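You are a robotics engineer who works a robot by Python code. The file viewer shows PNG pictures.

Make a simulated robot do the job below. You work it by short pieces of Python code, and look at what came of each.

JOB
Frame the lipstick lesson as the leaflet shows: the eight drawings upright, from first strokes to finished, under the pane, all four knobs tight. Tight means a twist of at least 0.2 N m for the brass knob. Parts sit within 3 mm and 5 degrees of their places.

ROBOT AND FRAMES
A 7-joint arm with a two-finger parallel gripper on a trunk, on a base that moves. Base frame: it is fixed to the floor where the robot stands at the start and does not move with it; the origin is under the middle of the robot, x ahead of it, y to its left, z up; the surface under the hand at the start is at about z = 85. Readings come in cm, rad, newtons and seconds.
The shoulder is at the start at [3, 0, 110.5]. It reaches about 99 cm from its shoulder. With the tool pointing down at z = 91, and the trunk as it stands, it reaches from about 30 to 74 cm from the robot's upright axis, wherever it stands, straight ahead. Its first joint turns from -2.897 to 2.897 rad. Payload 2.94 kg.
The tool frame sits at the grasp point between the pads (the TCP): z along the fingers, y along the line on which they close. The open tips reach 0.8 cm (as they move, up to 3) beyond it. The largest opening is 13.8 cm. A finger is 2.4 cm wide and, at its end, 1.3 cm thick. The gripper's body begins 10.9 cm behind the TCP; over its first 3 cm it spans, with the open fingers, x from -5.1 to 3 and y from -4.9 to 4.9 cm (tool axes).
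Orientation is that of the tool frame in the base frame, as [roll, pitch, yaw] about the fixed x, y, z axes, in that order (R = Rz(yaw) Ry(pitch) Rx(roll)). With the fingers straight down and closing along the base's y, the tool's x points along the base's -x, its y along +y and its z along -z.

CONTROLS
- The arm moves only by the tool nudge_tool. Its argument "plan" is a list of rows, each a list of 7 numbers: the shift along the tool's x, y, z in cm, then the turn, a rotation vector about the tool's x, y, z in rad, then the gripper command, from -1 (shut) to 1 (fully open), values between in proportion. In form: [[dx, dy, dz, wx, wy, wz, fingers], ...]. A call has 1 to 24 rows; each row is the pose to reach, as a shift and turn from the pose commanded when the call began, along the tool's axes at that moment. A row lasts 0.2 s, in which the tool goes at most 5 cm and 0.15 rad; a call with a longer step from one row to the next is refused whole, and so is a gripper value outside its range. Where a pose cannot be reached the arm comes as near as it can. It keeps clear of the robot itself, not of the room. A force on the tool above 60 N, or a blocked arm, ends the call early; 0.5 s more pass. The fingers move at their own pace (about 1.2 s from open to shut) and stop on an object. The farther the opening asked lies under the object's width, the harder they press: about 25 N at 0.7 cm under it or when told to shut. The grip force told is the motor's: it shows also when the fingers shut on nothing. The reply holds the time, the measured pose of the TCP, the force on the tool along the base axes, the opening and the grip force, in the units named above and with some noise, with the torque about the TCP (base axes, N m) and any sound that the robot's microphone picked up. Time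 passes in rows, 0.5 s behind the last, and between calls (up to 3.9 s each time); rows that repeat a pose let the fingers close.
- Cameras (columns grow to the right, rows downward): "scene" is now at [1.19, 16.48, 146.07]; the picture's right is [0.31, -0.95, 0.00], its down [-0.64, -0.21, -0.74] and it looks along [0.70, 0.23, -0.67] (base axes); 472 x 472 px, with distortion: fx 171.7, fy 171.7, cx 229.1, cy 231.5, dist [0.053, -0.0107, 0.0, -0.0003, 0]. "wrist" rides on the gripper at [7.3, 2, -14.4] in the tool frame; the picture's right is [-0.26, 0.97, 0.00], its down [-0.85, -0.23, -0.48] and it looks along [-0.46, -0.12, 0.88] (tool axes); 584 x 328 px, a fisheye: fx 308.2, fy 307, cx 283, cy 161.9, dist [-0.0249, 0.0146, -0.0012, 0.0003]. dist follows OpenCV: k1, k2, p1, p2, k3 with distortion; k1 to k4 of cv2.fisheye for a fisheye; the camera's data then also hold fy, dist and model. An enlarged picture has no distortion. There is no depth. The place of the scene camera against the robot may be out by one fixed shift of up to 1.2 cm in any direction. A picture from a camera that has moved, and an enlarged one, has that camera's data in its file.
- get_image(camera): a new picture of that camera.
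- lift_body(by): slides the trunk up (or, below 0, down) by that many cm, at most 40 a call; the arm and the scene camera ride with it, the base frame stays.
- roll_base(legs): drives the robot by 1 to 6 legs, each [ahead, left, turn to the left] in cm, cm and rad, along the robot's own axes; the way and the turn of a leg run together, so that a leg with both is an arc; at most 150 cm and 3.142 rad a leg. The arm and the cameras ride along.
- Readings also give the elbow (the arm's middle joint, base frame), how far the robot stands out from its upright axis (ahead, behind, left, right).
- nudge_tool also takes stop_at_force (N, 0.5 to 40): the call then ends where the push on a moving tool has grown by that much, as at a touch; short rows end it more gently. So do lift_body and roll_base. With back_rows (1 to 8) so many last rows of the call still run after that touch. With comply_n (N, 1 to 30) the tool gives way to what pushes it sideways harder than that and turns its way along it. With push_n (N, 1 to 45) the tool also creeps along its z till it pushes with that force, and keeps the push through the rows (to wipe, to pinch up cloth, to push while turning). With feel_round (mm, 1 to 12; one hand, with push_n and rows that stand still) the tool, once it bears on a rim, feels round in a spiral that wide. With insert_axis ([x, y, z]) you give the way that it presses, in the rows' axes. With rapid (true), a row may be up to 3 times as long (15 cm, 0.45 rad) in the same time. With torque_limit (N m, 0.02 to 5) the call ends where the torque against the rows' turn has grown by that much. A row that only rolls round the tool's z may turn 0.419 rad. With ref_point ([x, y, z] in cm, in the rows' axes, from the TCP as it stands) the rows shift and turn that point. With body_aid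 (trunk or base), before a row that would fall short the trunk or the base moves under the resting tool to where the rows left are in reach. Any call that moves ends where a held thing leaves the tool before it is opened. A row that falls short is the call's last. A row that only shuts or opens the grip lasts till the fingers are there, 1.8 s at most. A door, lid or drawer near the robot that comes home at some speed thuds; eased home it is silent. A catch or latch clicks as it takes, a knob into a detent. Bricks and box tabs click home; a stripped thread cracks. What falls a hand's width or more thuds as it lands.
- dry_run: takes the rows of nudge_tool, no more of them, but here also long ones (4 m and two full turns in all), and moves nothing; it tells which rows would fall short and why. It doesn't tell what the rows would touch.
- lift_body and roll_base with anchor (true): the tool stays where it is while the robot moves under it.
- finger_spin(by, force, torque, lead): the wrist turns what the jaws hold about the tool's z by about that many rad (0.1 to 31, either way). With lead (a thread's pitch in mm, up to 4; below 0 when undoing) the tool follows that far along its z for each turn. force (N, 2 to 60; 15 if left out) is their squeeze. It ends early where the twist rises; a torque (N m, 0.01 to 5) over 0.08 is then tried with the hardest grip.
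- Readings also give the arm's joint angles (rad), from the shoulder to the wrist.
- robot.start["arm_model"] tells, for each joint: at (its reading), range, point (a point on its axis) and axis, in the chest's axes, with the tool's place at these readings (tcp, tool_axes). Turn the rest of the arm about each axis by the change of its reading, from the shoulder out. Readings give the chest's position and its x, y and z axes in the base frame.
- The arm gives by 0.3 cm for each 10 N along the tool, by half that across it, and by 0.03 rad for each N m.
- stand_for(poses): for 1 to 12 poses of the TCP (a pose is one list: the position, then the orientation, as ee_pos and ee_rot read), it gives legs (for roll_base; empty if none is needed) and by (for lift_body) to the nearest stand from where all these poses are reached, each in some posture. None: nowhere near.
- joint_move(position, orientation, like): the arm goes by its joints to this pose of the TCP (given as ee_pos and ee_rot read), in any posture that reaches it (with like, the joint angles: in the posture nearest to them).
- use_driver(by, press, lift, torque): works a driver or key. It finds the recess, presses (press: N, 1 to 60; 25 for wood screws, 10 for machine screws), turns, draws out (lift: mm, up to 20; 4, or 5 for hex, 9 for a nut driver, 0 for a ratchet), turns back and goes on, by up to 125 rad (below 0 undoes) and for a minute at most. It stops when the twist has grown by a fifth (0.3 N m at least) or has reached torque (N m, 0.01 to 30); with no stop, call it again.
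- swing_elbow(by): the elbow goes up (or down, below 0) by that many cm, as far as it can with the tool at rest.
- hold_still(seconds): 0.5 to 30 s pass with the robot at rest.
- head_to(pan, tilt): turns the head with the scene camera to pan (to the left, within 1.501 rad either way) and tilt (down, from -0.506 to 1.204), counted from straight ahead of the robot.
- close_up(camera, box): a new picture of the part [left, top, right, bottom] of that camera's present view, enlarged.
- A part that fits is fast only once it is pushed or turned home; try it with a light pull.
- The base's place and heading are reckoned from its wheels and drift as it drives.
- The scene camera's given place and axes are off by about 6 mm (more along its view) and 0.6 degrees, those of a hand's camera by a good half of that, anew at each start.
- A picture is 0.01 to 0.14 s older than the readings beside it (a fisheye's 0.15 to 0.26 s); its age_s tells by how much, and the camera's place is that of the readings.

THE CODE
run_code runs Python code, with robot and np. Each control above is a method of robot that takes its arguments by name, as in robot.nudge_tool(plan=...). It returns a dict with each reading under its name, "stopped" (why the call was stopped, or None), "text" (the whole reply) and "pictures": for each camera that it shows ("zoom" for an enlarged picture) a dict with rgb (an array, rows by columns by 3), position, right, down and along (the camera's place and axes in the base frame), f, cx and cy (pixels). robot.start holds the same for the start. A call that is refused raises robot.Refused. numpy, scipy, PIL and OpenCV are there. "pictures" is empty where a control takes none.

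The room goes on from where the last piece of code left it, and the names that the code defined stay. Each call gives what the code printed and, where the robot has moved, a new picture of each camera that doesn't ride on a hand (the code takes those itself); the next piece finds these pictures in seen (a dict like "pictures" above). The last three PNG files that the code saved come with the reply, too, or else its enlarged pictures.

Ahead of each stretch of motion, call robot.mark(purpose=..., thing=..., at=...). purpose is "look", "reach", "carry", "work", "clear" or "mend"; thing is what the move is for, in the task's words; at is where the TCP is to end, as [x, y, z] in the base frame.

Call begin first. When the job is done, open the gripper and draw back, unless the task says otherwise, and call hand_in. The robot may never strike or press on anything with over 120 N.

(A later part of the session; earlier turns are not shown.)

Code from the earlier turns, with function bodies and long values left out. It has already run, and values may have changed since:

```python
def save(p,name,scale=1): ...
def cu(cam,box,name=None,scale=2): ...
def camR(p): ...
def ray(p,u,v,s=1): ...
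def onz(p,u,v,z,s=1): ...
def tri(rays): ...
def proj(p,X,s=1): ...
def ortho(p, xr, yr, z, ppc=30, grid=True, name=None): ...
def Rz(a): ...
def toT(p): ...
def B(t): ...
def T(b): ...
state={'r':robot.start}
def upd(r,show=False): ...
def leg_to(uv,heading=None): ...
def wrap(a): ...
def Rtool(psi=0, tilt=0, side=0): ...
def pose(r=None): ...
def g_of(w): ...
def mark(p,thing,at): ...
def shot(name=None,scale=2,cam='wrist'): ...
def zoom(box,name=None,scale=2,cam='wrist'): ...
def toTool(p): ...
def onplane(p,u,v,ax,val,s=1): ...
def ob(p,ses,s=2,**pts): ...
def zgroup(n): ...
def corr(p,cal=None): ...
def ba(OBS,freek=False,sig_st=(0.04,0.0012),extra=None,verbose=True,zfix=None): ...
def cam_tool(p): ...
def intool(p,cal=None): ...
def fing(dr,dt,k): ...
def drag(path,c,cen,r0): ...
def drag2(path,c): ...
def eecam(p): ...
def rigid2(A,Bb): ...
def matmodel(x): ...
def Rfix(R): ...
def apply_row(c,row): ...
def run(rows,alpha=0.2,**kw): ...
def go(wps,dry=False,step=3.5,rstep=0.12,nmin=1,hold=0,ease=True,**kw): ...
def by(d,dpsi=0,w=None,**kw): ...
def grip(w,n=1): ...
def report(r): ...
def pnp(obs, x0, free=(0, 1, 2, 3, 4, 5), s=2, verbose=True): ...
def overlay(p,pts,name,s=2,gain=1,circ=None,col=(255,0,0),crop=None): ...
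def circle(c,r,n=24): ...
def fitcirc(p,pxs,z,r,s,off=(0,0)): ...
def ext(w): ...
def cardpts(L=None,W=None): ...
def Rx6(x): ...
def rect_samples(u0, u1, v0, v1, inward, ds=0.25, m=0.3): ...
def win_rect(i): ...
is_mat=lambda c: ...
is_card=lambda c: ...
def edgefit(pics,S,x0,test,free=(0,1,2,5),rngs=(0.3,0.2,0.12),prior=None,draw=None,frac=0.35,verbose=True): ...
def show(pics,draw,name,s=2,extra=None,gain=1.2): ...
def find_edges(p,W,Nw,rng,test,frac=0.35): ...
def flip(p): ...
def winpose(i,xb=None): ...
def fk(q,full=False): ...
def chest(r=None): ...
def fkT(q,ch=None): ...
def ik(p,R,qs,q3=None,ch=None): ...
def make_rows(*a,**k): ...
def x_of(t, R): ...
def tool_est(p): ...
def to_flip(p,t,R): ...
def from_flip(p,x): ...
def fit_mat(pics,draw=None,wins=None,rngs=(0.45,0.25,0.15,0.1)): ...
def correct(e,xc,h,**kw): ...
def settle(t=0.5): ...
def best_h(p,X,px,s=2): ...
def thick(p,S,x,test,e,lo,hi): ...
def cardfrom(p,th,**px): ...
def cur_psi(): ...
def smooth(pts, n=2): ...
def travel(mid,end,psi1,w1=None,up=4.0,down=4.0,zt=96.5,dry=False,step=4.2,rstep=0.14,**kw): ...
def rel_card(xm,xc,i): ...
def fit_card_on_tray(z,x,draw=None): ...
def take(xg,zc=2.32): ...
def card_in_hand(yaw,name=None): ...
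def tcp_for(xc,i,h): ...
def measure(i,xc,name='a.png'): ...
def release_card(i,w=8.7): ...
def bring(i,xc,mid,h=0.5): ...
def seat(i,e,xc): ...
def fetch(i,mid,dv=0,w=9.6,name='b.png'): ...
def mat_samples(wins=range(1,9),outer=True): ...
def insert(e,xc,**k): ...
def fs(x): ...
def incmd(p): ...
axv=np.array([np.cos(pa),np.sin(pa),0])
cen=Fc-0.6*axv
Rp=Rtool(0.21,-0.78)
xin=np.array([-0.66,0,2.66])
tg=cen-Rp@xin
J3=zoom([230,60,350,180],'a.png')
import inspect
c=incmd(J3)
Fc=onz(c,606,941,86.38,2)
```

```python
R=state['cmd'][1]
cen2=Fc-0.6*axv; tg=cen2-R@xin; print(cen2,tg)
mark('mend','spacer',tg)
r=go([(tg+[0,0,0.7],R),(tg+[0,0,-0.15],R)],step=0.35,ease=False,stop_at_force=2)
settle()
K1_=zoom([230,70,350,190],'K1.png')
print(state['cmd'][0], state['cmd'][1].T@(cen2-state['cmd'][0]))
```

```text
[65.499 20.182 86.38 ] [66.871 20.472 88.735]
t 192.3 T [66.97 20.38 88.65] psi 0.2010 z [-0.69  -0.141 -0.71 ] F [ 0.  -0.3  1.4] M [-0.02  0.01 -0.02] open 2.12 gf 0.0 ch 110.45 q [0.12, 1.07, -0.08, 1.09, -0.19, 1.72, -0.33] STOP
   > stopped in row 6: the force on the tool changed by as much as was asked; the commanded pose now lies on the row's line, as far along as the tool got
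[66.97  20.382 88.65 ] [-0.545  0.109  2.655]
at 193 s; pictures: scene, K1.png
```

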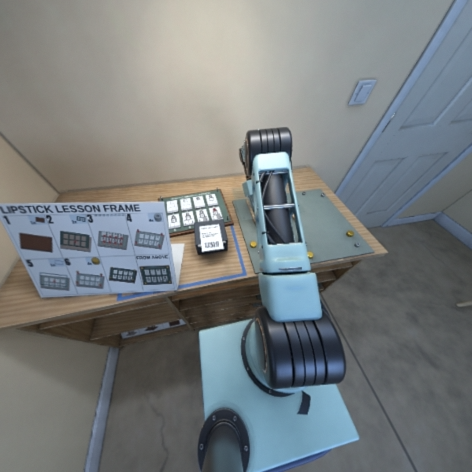

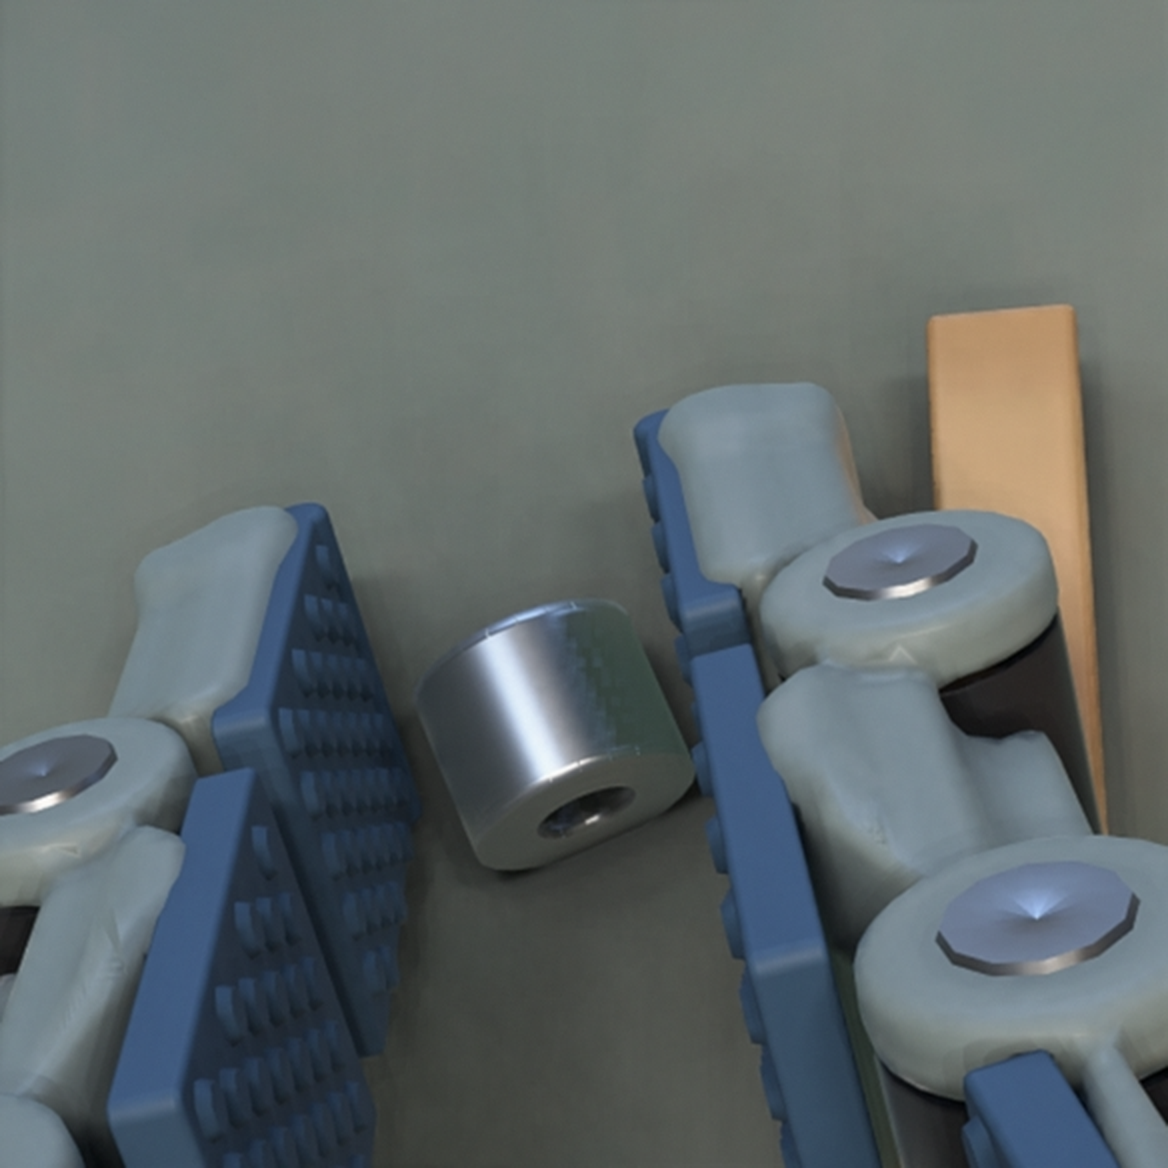

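```python
r=by([0,0,0.08],w=1.85)
r=grip(0.9)
settle()
K2_=zoom([230,70,350,190],'K2.png')
report(state['r'])
```

```text
t 193.4 T [66.97 20.38 88.65] psi 0.2010 z [-0.69  -0.141 -0.71 ] F [-0.  -0.4 -0.1] M [-0.03 -0.01  0.03] open 1.79 gf 0.0 ch 110.46 q [0.12, 1.07, -0.08, 1.09, -0.19, 1.72, -0.33] 
t 194.1 T [66.93 20.29 88.84] psi 0.2010 z [-0.69  -0.141 -0.71 ] F [ 0.4 -0.3  0.2] M [0.01 0.04 0.01] open 1.49 gf 18.1 ch 110.46 q [0.12, 1.07, -0.08, 1.09, -0.19, 1.72, -0.33] 
   > mean force: [-0.13, 0.03, -0.14]
t 194.6 T [66.93 20.29 88.86] psi 0.2010 z [-0.69  -0.141 -0.71 ] F [-0.3 -0.1 -0.6] M [-0.01 -0.01  0.02] open 1.49 gf 18.3 ch 110.46 q [0.12, 1.07, -0.08, 1.09, -0.19, 1.72, -0.33] 
   > mean force: [-0.16, -0.25, 0.06]
at 195 s; pictures: scene, K2.png
```

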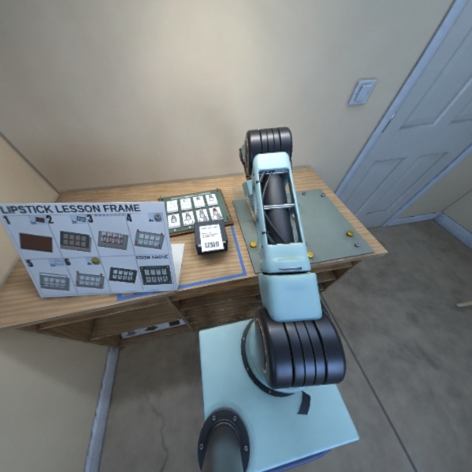

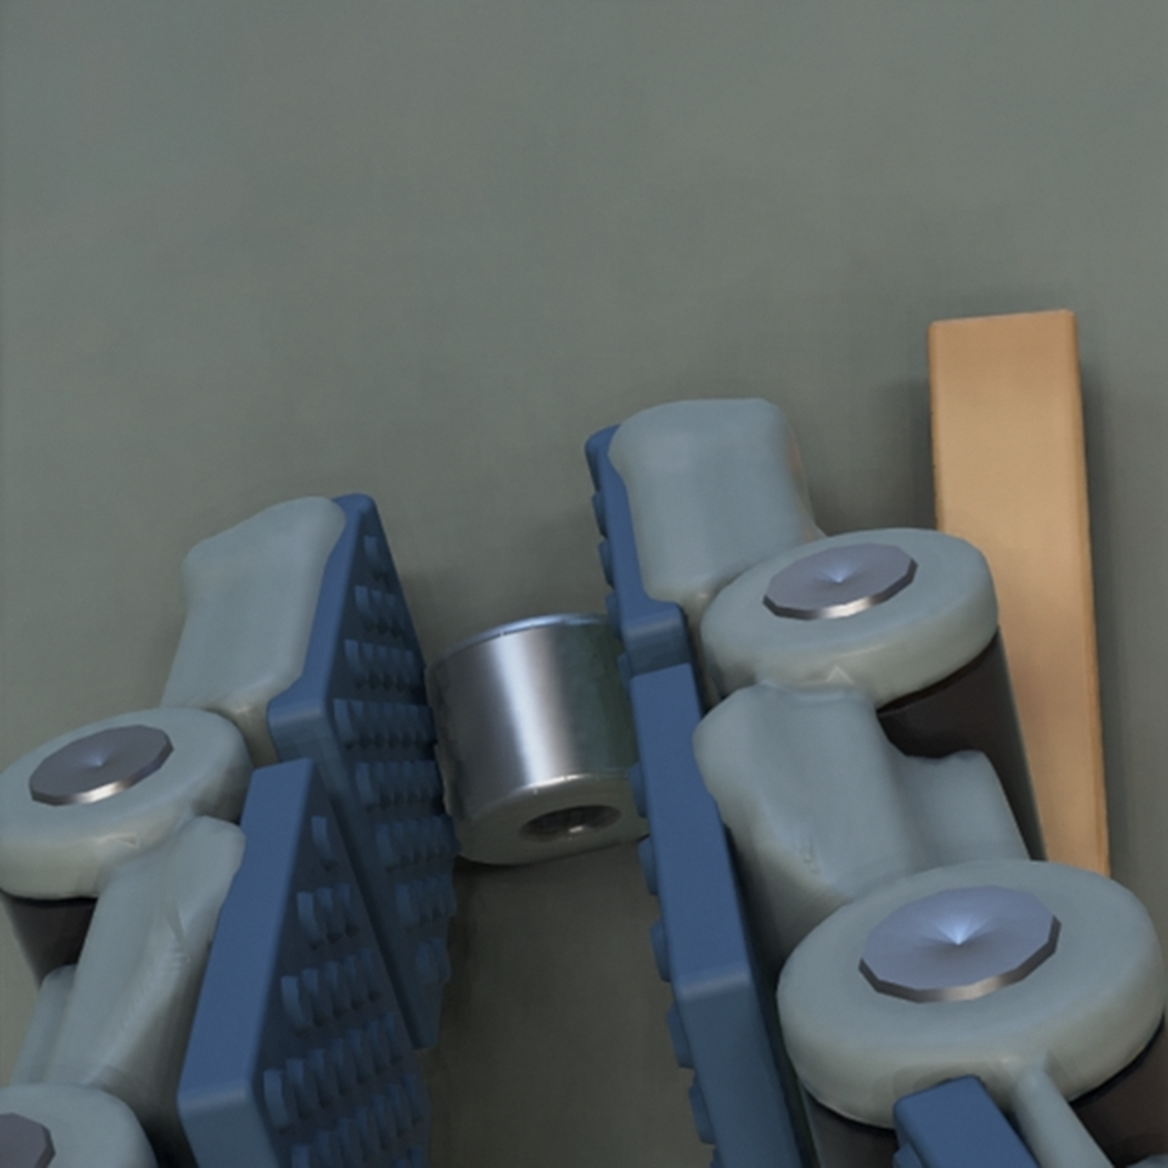

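```python
p,R=state['cmd']
c=incmd(K2_); 
t_,R_=state['cmd']
Ff=onplane(c,568,821,t_,R_[:,1],2) if False else None
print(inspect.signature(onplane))
o,d=ray(c,568,821,2); s=((t_-o)@R_[:,1])/(d@R_[:,1]); print('face on mid plane',R_.T@(o+s*d-t_))
Ff=onz(c,568,821,86.38,2); print('face by height',R_.T@(Ff-t_),Ff)
xin=R_.T@(Ff-0.6*np.array([np.cos(0.21),np.sin(0.21),0])-t_); xin[1]=0; print(xin)
c0=t_+R_@xin
c1=np.array([62.5,17.0,87.0])
wps=[(c0+[0,0,0.6]-R_@xin,R_)]
for f in np.linspace(0.1,1,10):
    Rk=Rtool(0.21,-0.78+1.03*f); ck=c0+[0,0,0.6]+(c1-c0-[0,0,0.6])*f
    wps.append((ck-Rk@xin,Rk))
go(wps,dry=True,step=1.0,rstep=0.09)
```

```text
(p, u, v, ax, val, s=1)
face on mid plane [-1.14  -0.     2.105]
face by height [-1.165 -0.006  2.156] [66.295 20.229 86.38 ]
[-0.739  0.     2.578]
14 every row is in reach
at 195 s; pictures: scene
```

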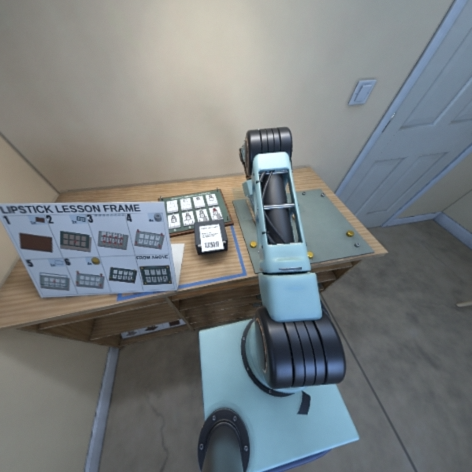

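```python
wps=[(c0+[0,0,0.6]-R_@xin,R_)]
for f in np.linspace(0.1,1,10):
    Rk=Rtool(0.21,-0.78+0.98*f); ck=c0+[0,0,0.6]+(c1-c0-[0,0,0.6])*f
    wps.append((ck-Rk@xin,Rk))
mark('mend','spacer',wps[-1][0])
r=go(wps,step=1.0,rstep=0.085)
settle()
K3_=zoom([230,70,350,190],'K3.png')
```

```text
t 197.8 T [61.14 16.99 89.35] psi 0.2075 z [ 0.195  0.041 -0.98 ] F [ 0.3  0.7 -0.2] M [ 0.01  0.02 -0.01] open 1.49 gf 17.9 ch 110.46 q [0.62, 0.36, 0.13, 2.19, 0.18, 0.45, -0.85]
at 198 s; pictures: scene, K3.png
```

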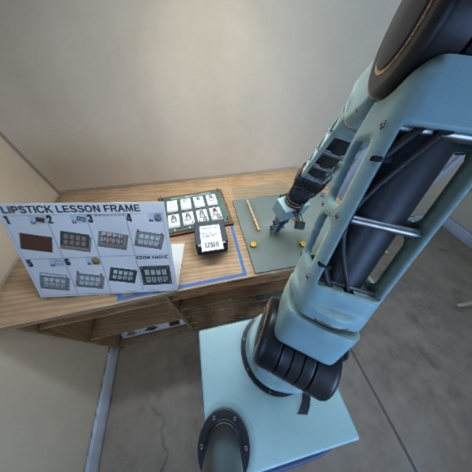

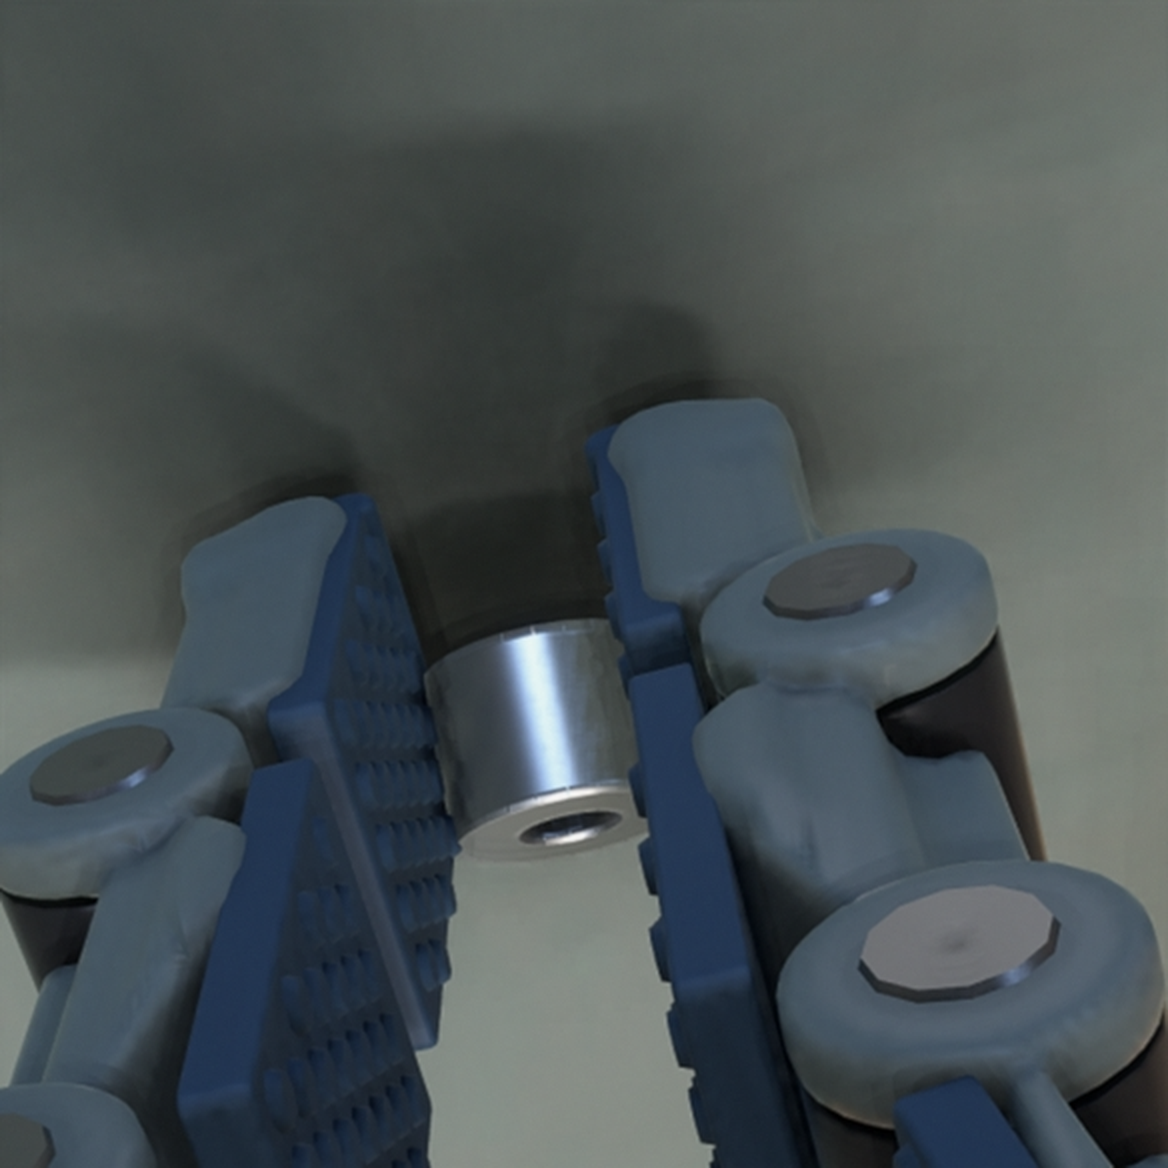

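```python
mark('mend','spacer',state['cmd'][0]+[0,0,-0.45])
r=by([0,0,-0.55],step=0.15,ease=False,stop_at_force=1.5)
settle()
K4_=zoom([230,70,350,190],'K4.png')
```

```text
t 199.9 T [61.24 16.8  88.98] psi 0.2059 z [ 0.193  0.042 -0.98 ] F [ 0.3 -0.5 -0.2] M [ 0.02  0.02 -0.01] open 1.49 gf 17.4 ch 110.46 q [0.62, 0.37, 0.13, 2.19, 0.18, 0.44, -0.85] STOP
   > stopped in row 4: the force on the tool changed by as much as was asked; the commanded pose now lies on the row's line, as far along as the tool got
at 200 s; pictures: scene, K4.png
```

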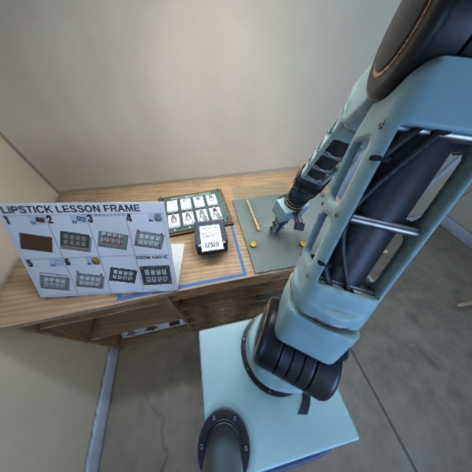

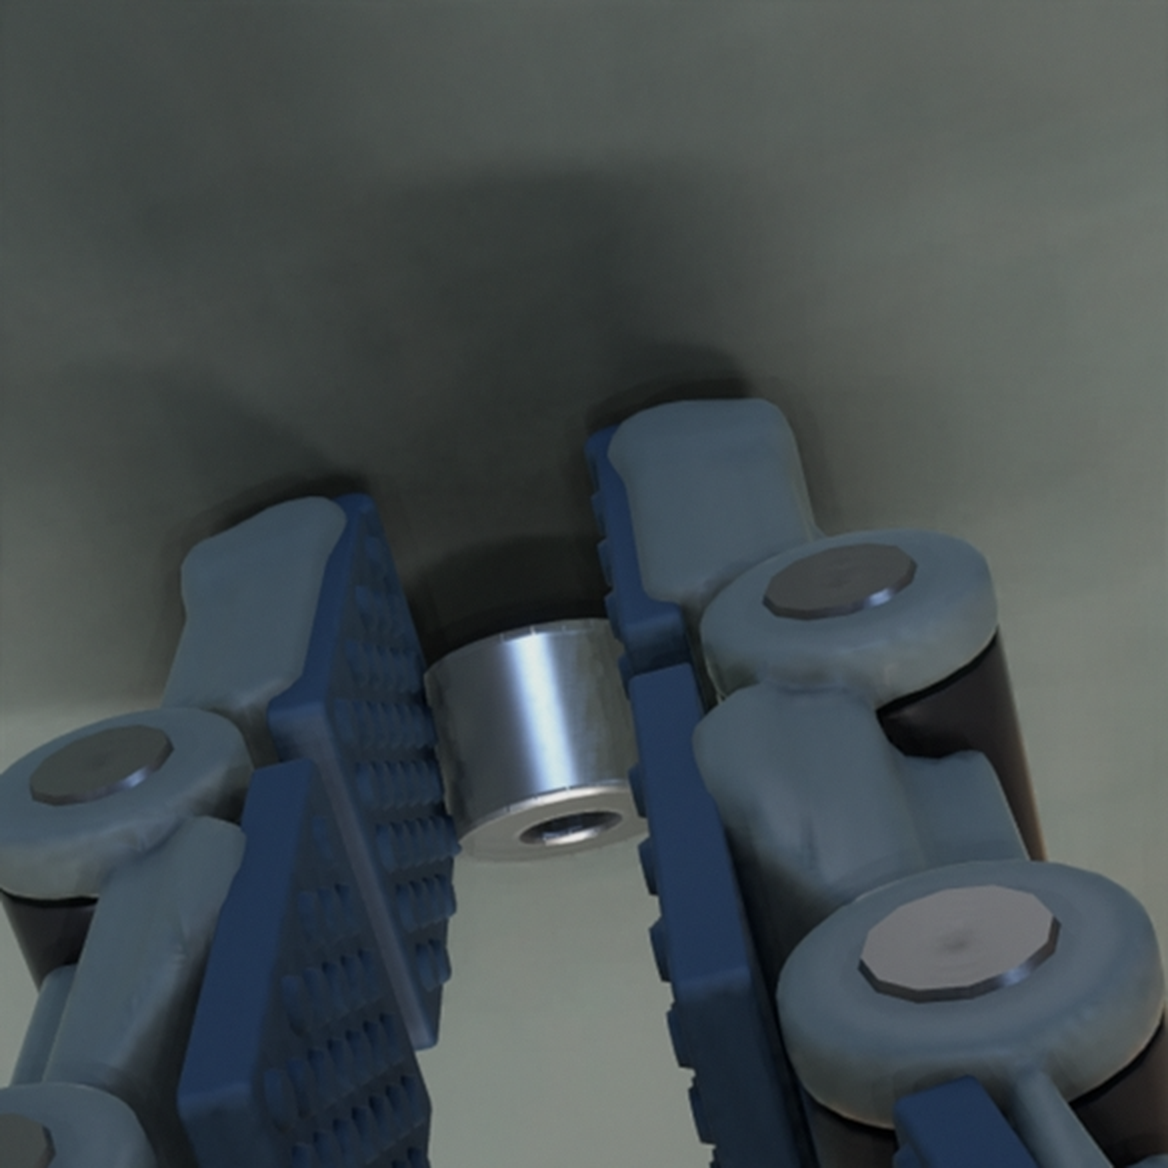

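```python
r=grip(2.4)
settle()
K5_=zoom([230,70,350,190],'K5.png')
```

```text
t 200.9 T [61.23 16.8  88.98] psi 0.2059 z [ 0.193  0.042 -0.98 ] F [-0.6  0.8 -0.5] M [0.02 0.02 0.01] open 2.44 gf 0.0 ch 110.46 q [0.62, 0.37, 0.13, 2.19, 0.18, 0.44, -0.85] 
   > mean force: [0.11, -0.04, 0.44]
at 201 s; pictures: scene, K5.png
```

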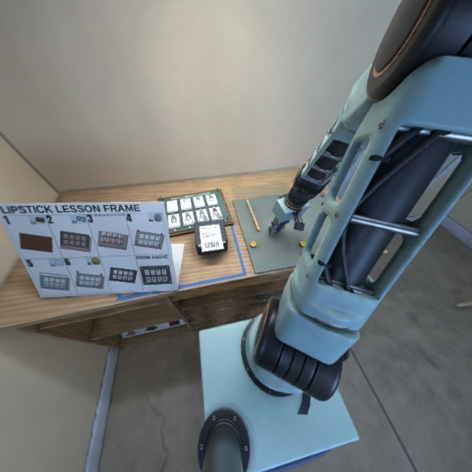

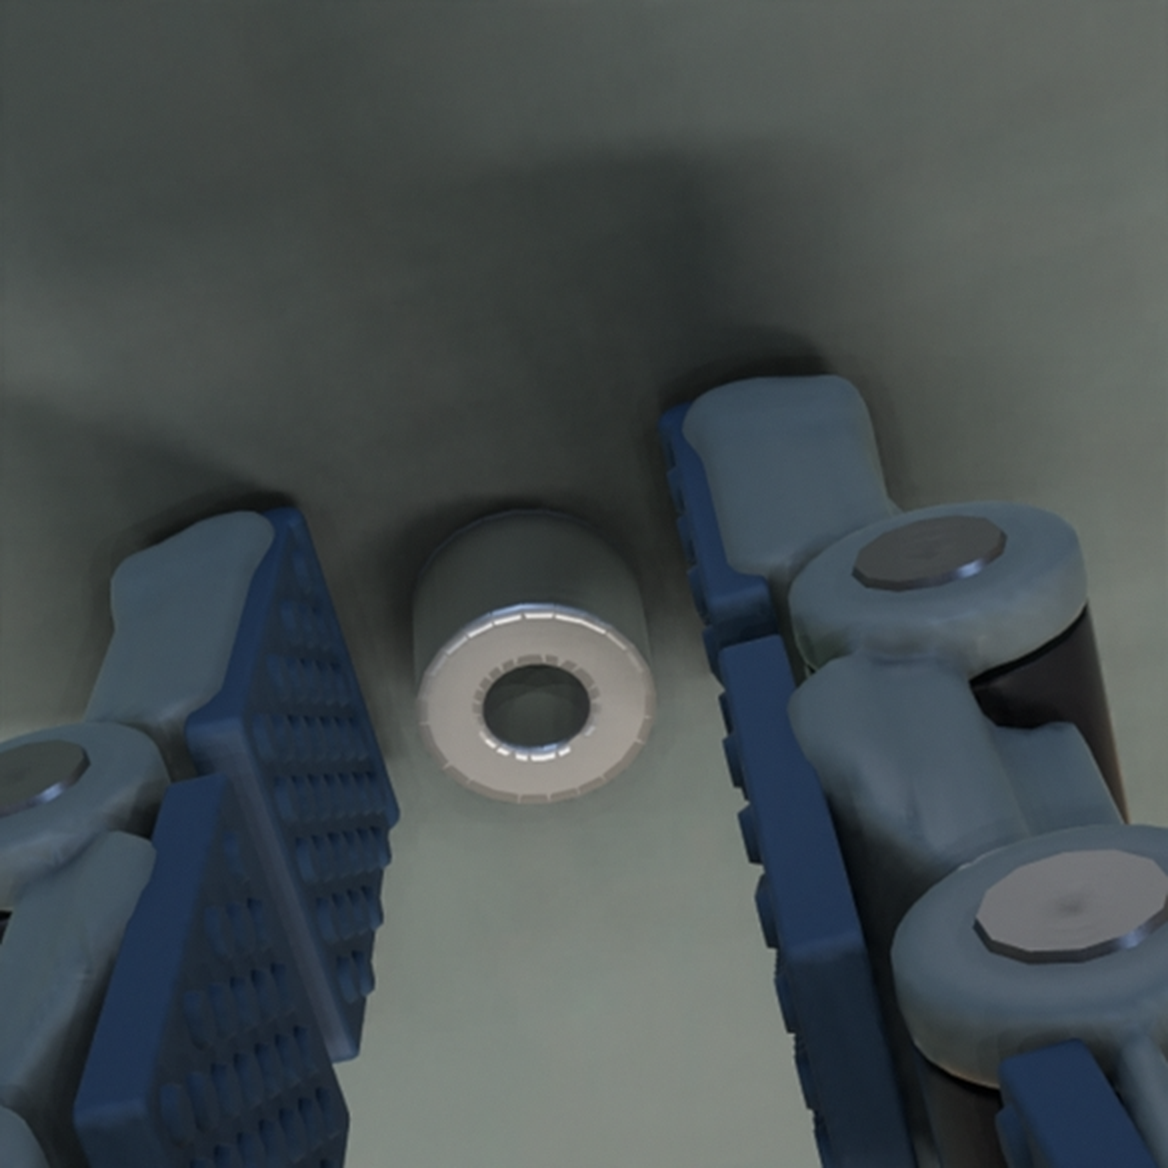

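```python
c=incmd(K5_); top=onz(c,537,706,86.78,2); print(top,state['cmd'][0])
Rv=Rtool(0.21); tg=np.array([top[0],top[1],88.87])
p,R=state['cmd']
mark('mend','spacer',tg)
r=go([((p+tg)/2+[0,0,0.15],Rtool(0.21,0.1),2.2),(tg,Rv,2.0)],step=0.5,rstep=0.06,hold=1)
r=grip(0)
settle()
K6_=zoom([230,70,350,190],'K6.png')
```

```text
[62.04  16.959 86.78 ] [61.242 16.796 88.98 ]
t 202.7 T [62.08 16.93 88.84] psi 0.2066 z [ 0.001  0.003 -1.   ] F [ 0.1  0.1 -0.8] M [0.03 0.02 0.01] open 2.08 gf 0.0 ch 110.46 q [0.41, 0.45, 0.0, 2.02, 0.0, 0.67, -0.61] 
t 203.5 T [62.08 16.93 88.82] psi 0.2066 z [ 0.001  0.003 -1.   ] F [-0.7  0.3  0.5] M [0.02 0.02 0.01] open 1.49 gf 24.8 ch 110.46 q [0.41, 0.45, 0.0, 2.02, 0.0, 0.67, -0.61] 
   > mean force: [-0.01, -0.03, -0.1]
at 204 s; pictures: scene, K6.png
```

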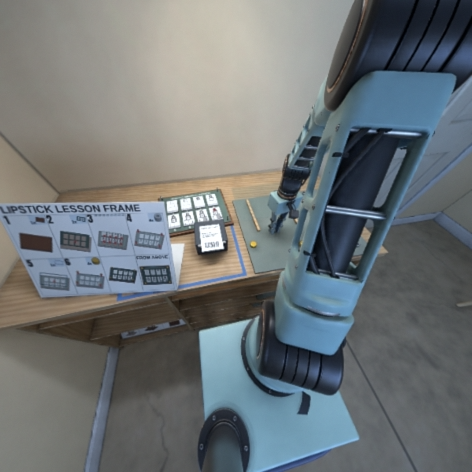

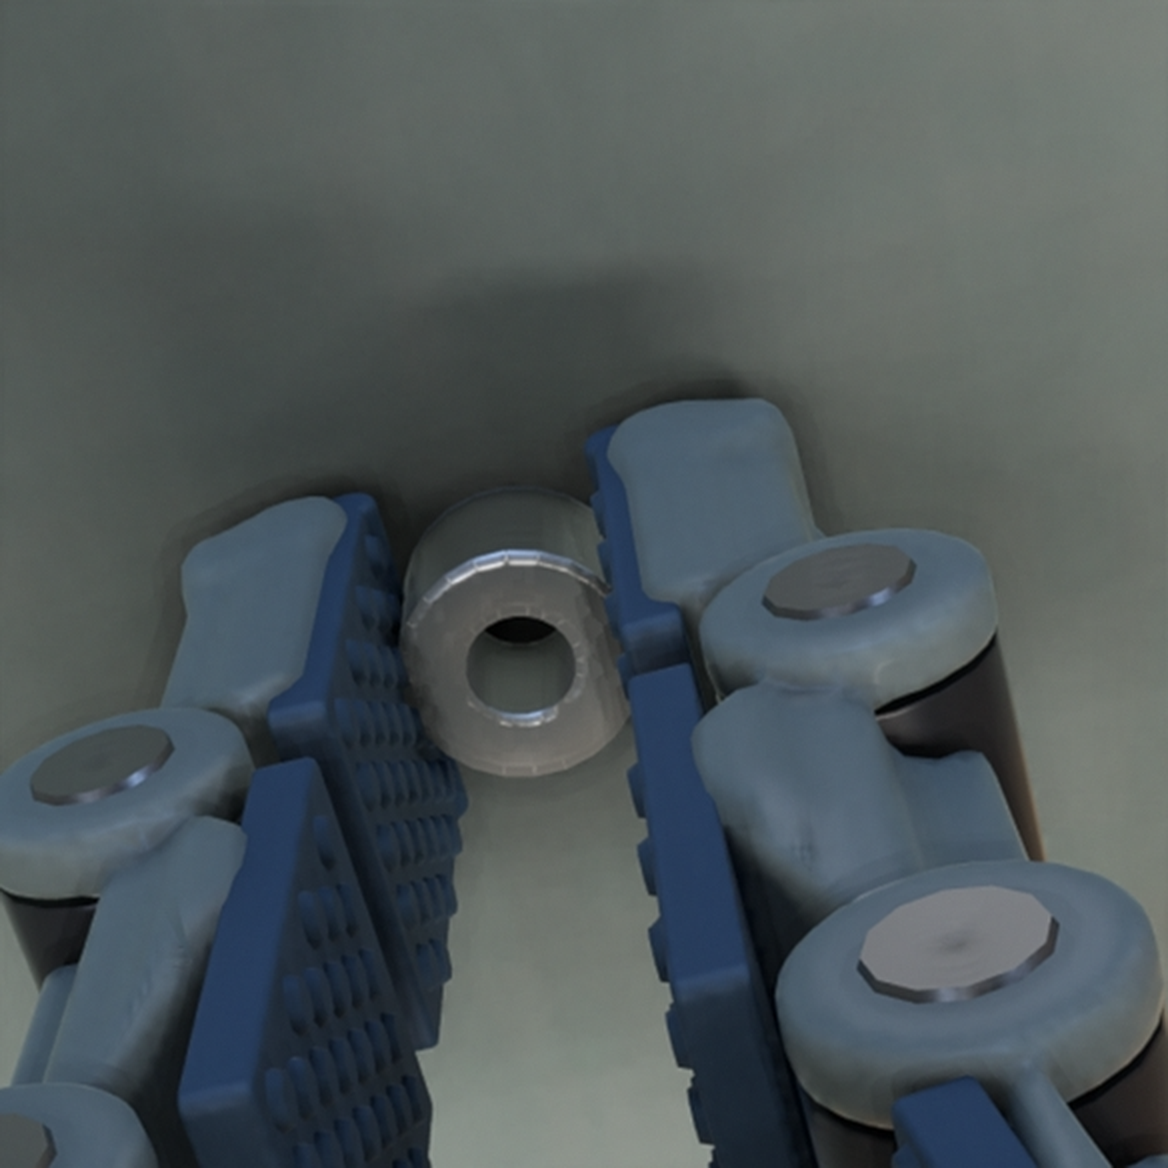

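```python
p,R=state['cmd']
hov=np.array([71.36,35.29,93.55])
mark('carry','spacer',hov)
r=go([(p+[0,0,0.8],R),(p+[0.3,1.5,2.0],R),([65,26,91.6],R)],step=1.5)
settle()
K7_=zoom([230,70,350,190],'K7.png')
```

```text
t 206.2 T [65.01 25.99 91.58] psi 0.2066 z [ 0.002  0.001 -1.   ] F [ 0.3  0.5 -0.5] M [-0.02 -0.02  0.01] open 1.49 gf 25.6 ch 110.46 q [0.22, 0.4, 0.03, 1.99, -0.02, 0.74, -0.37]
at 207 s; pictures: scene, K7.png
```

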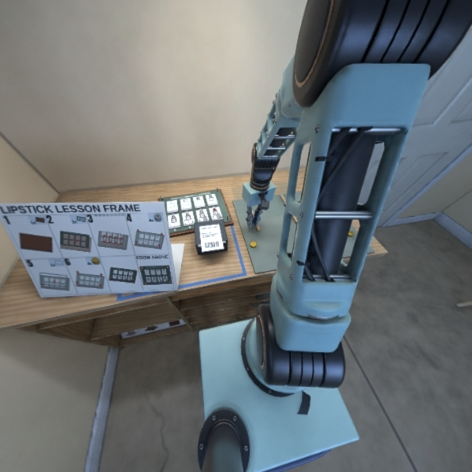

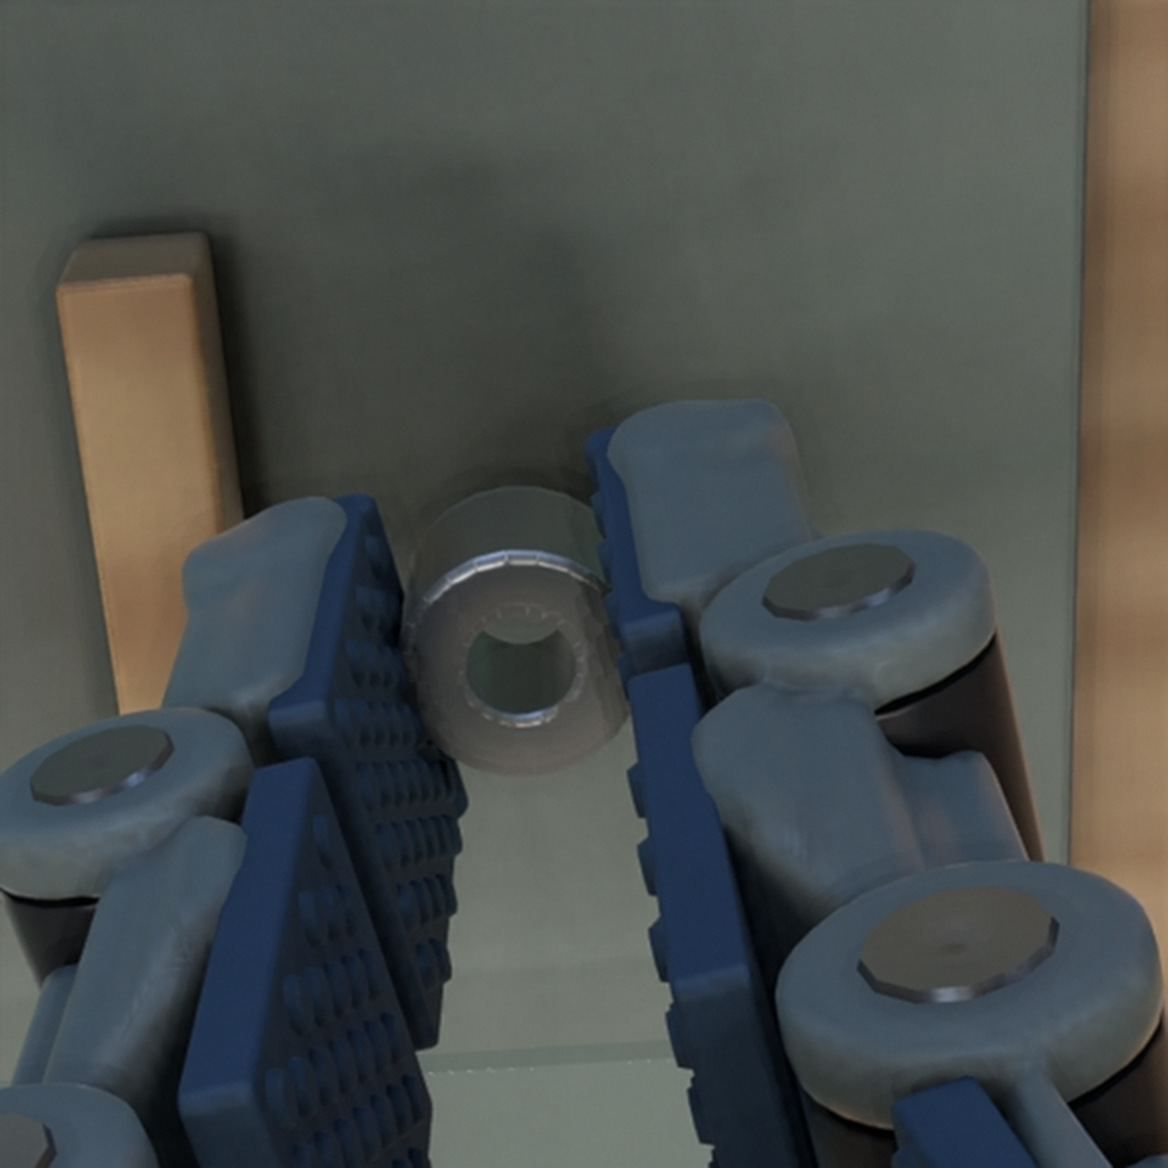

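```python
p,R=state['cmd']
r=go([([69.3,30.8,93.4],R),(hov,R)],step=1.5)
settle()
L1=zoom([230,50,350,170],'L1.png'); L1f=shot('L1f.png')
```

```text
t 208.9 T [71.29 35.43 93.57] psi 0.2066 z [ 0.002  0.001 -1.   ] F [-0.2  0.5  0.4] M [-0.03  0.01  0.03] open 1.49 gf 24.7 ch 110.46 q [0.03, 0.5, 0.06, 1.77, -0.04, 0.87, -0.14]
at 209 s; pictures: scene, L1.png, L1f.png
```

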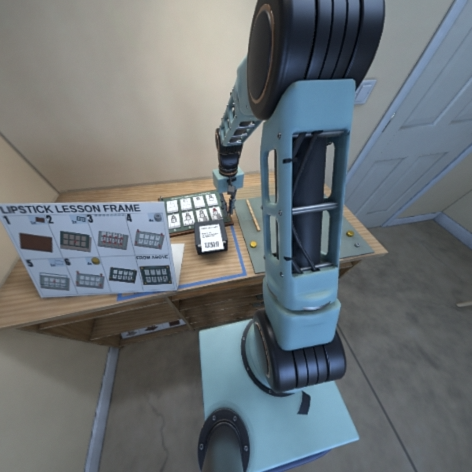

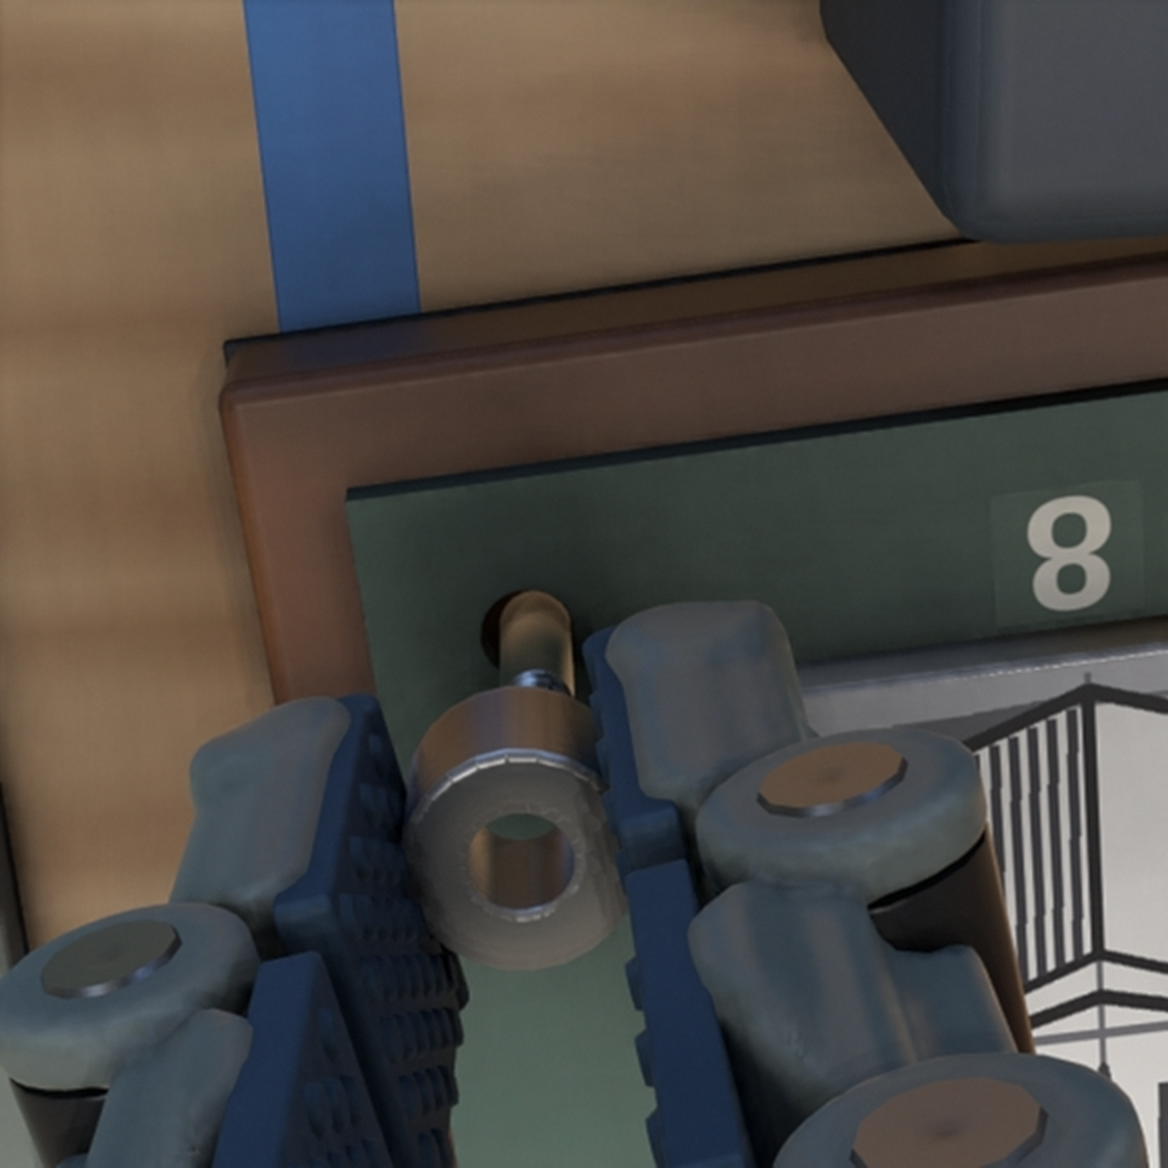

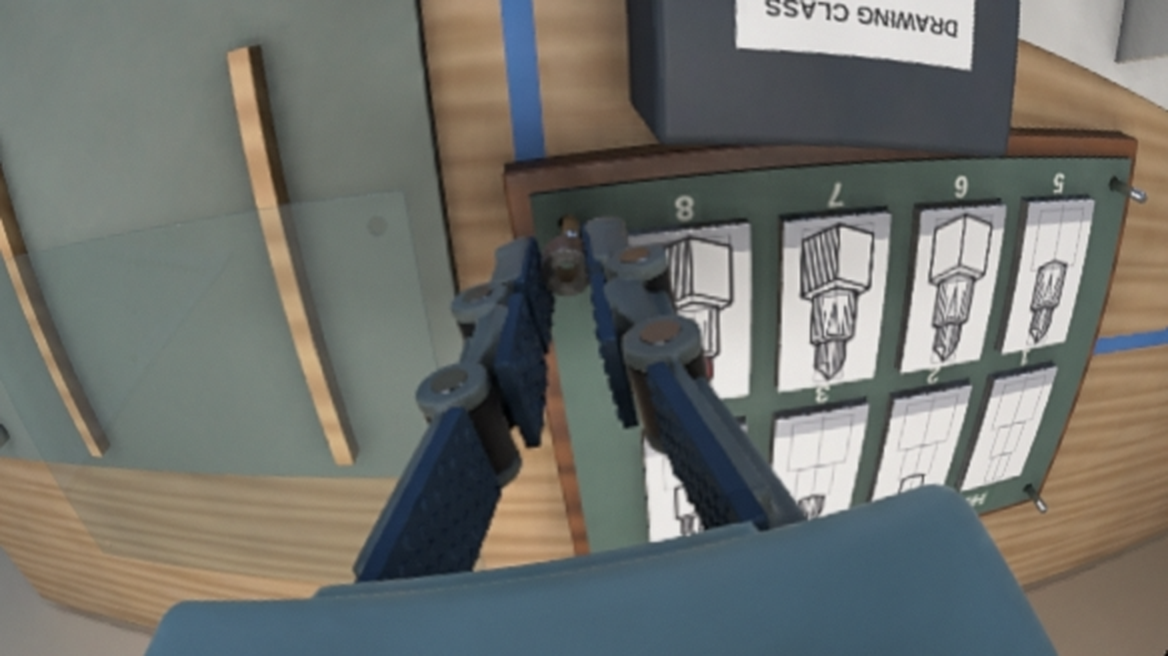

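```python
L2=zoom([258,88,318,148],'L2.png')
```

```text
at 209 s; pictures: L2.png
```

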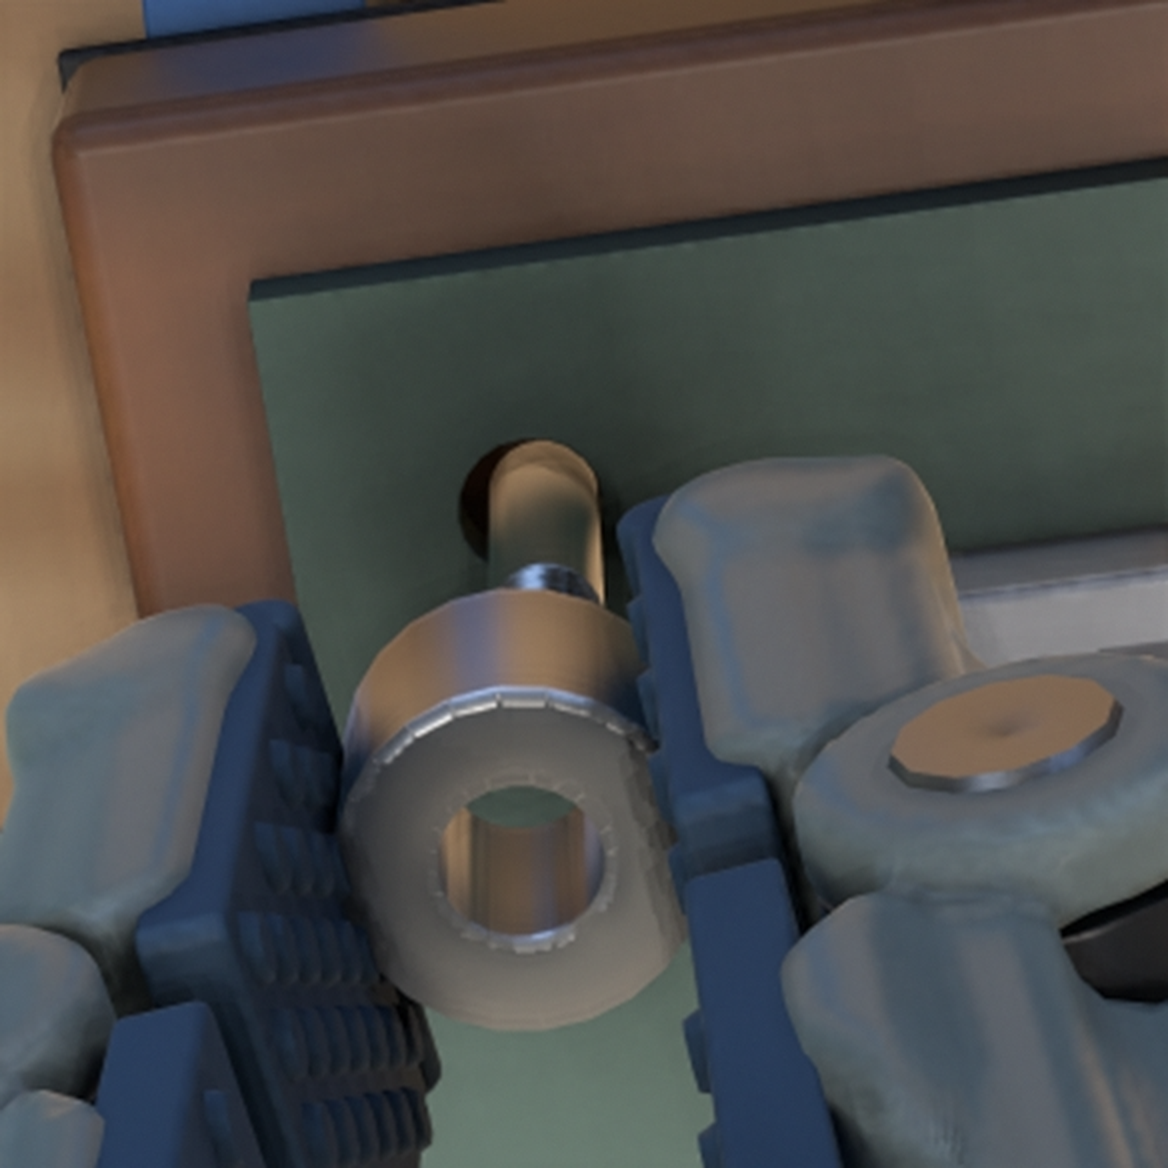

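```python
c=incmd(L2); t_,R_=state['cmd']
ztop=t_[2]-2.08
sp=onz(c,523,859,ztop,2); print('spacer top',sp,R_.T@(sp-t_))
st=np.array([71.36,35.29])
overlay(c,[circle(sp,0.8,40),circle(sp,0.35),circle(sp-[0,0,1.2],0.8,40),circle(sp-[0,0,1.2],0.35),circle([*st,86.3],0.3),circle([*st,86.67],0.3),circle([*st,88.97],0.18,12),circle([*st,88.85],0.3)],'o.png',gain=1.3)
print(onz(c,523,507,86.67,2), t_)
```

```text
spacer top [71.285 35.308 91.474] [0.064 0.002 2.08 ]
[71.392 35.308 86.67 ] [71.346 35.319 93.554]
at 209 s; pictures: o.png
```

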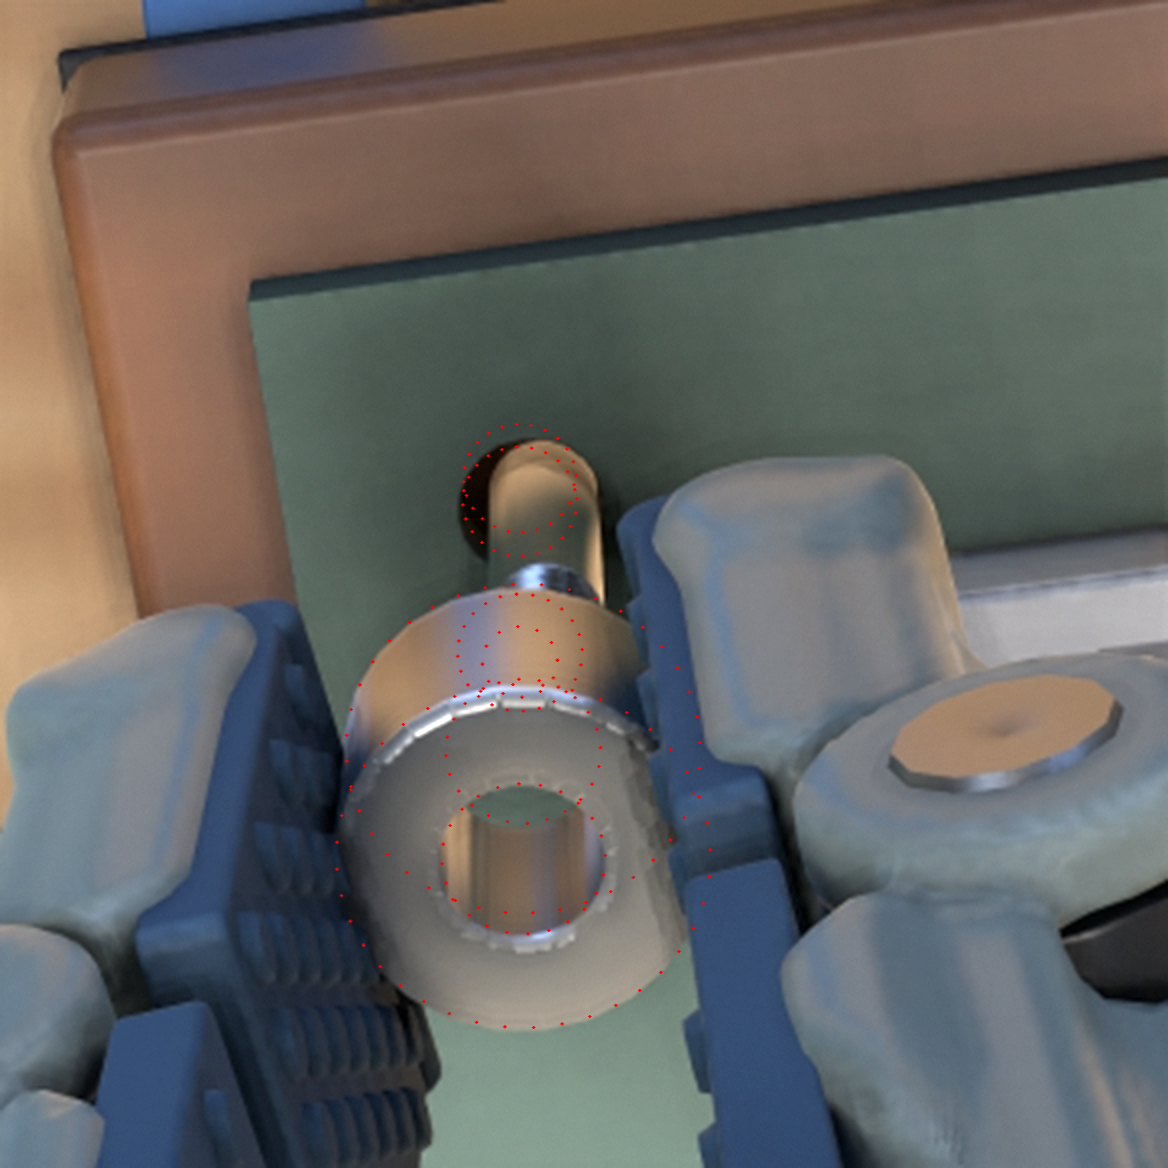

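```python
stud=onz(c,544,496,86.67,2); print(stud)
dxy=stud[:2]-sp[:2]; print(dxy)
r=by([dxy[0]*0.9,dxy[1]*0.9,-1.05],step=0.6)
settle()
L3=zoom([258,88,318,148],None)
c=incmd(L3); t_,R_=state['cmd']; sp=t_+R_@np.array([0.064,0.002,2.08]); st=stud[:2]
print(sp,st)
overlay(c,[circle(sp,0.8,40),circle(sp-[0,0,1.2],0.35),circle([*st,86.67],0.3),circle([*st,88.97],0.18,12)],'o.png',gain=1.3);
```

```text
[71.338 35.421 86.67 ]
[0.053 0.113]
t 210.2 T [71.36 35.24 92.52] psi 0.2066 z [ 0.001  0.003 -1.   ] F [-0.8  0.4 -0.4] M [-0.02 -0.   -0.01] open 1.49 gf 24.7 ch 110.46 q [0.02, 0.51, 0.06, 1.78, -0.04, 0.85, -0.14] 
[71.327 35.375 90.427] [71.338 35.421]
at 211 s; pictures: scene, o.png
```

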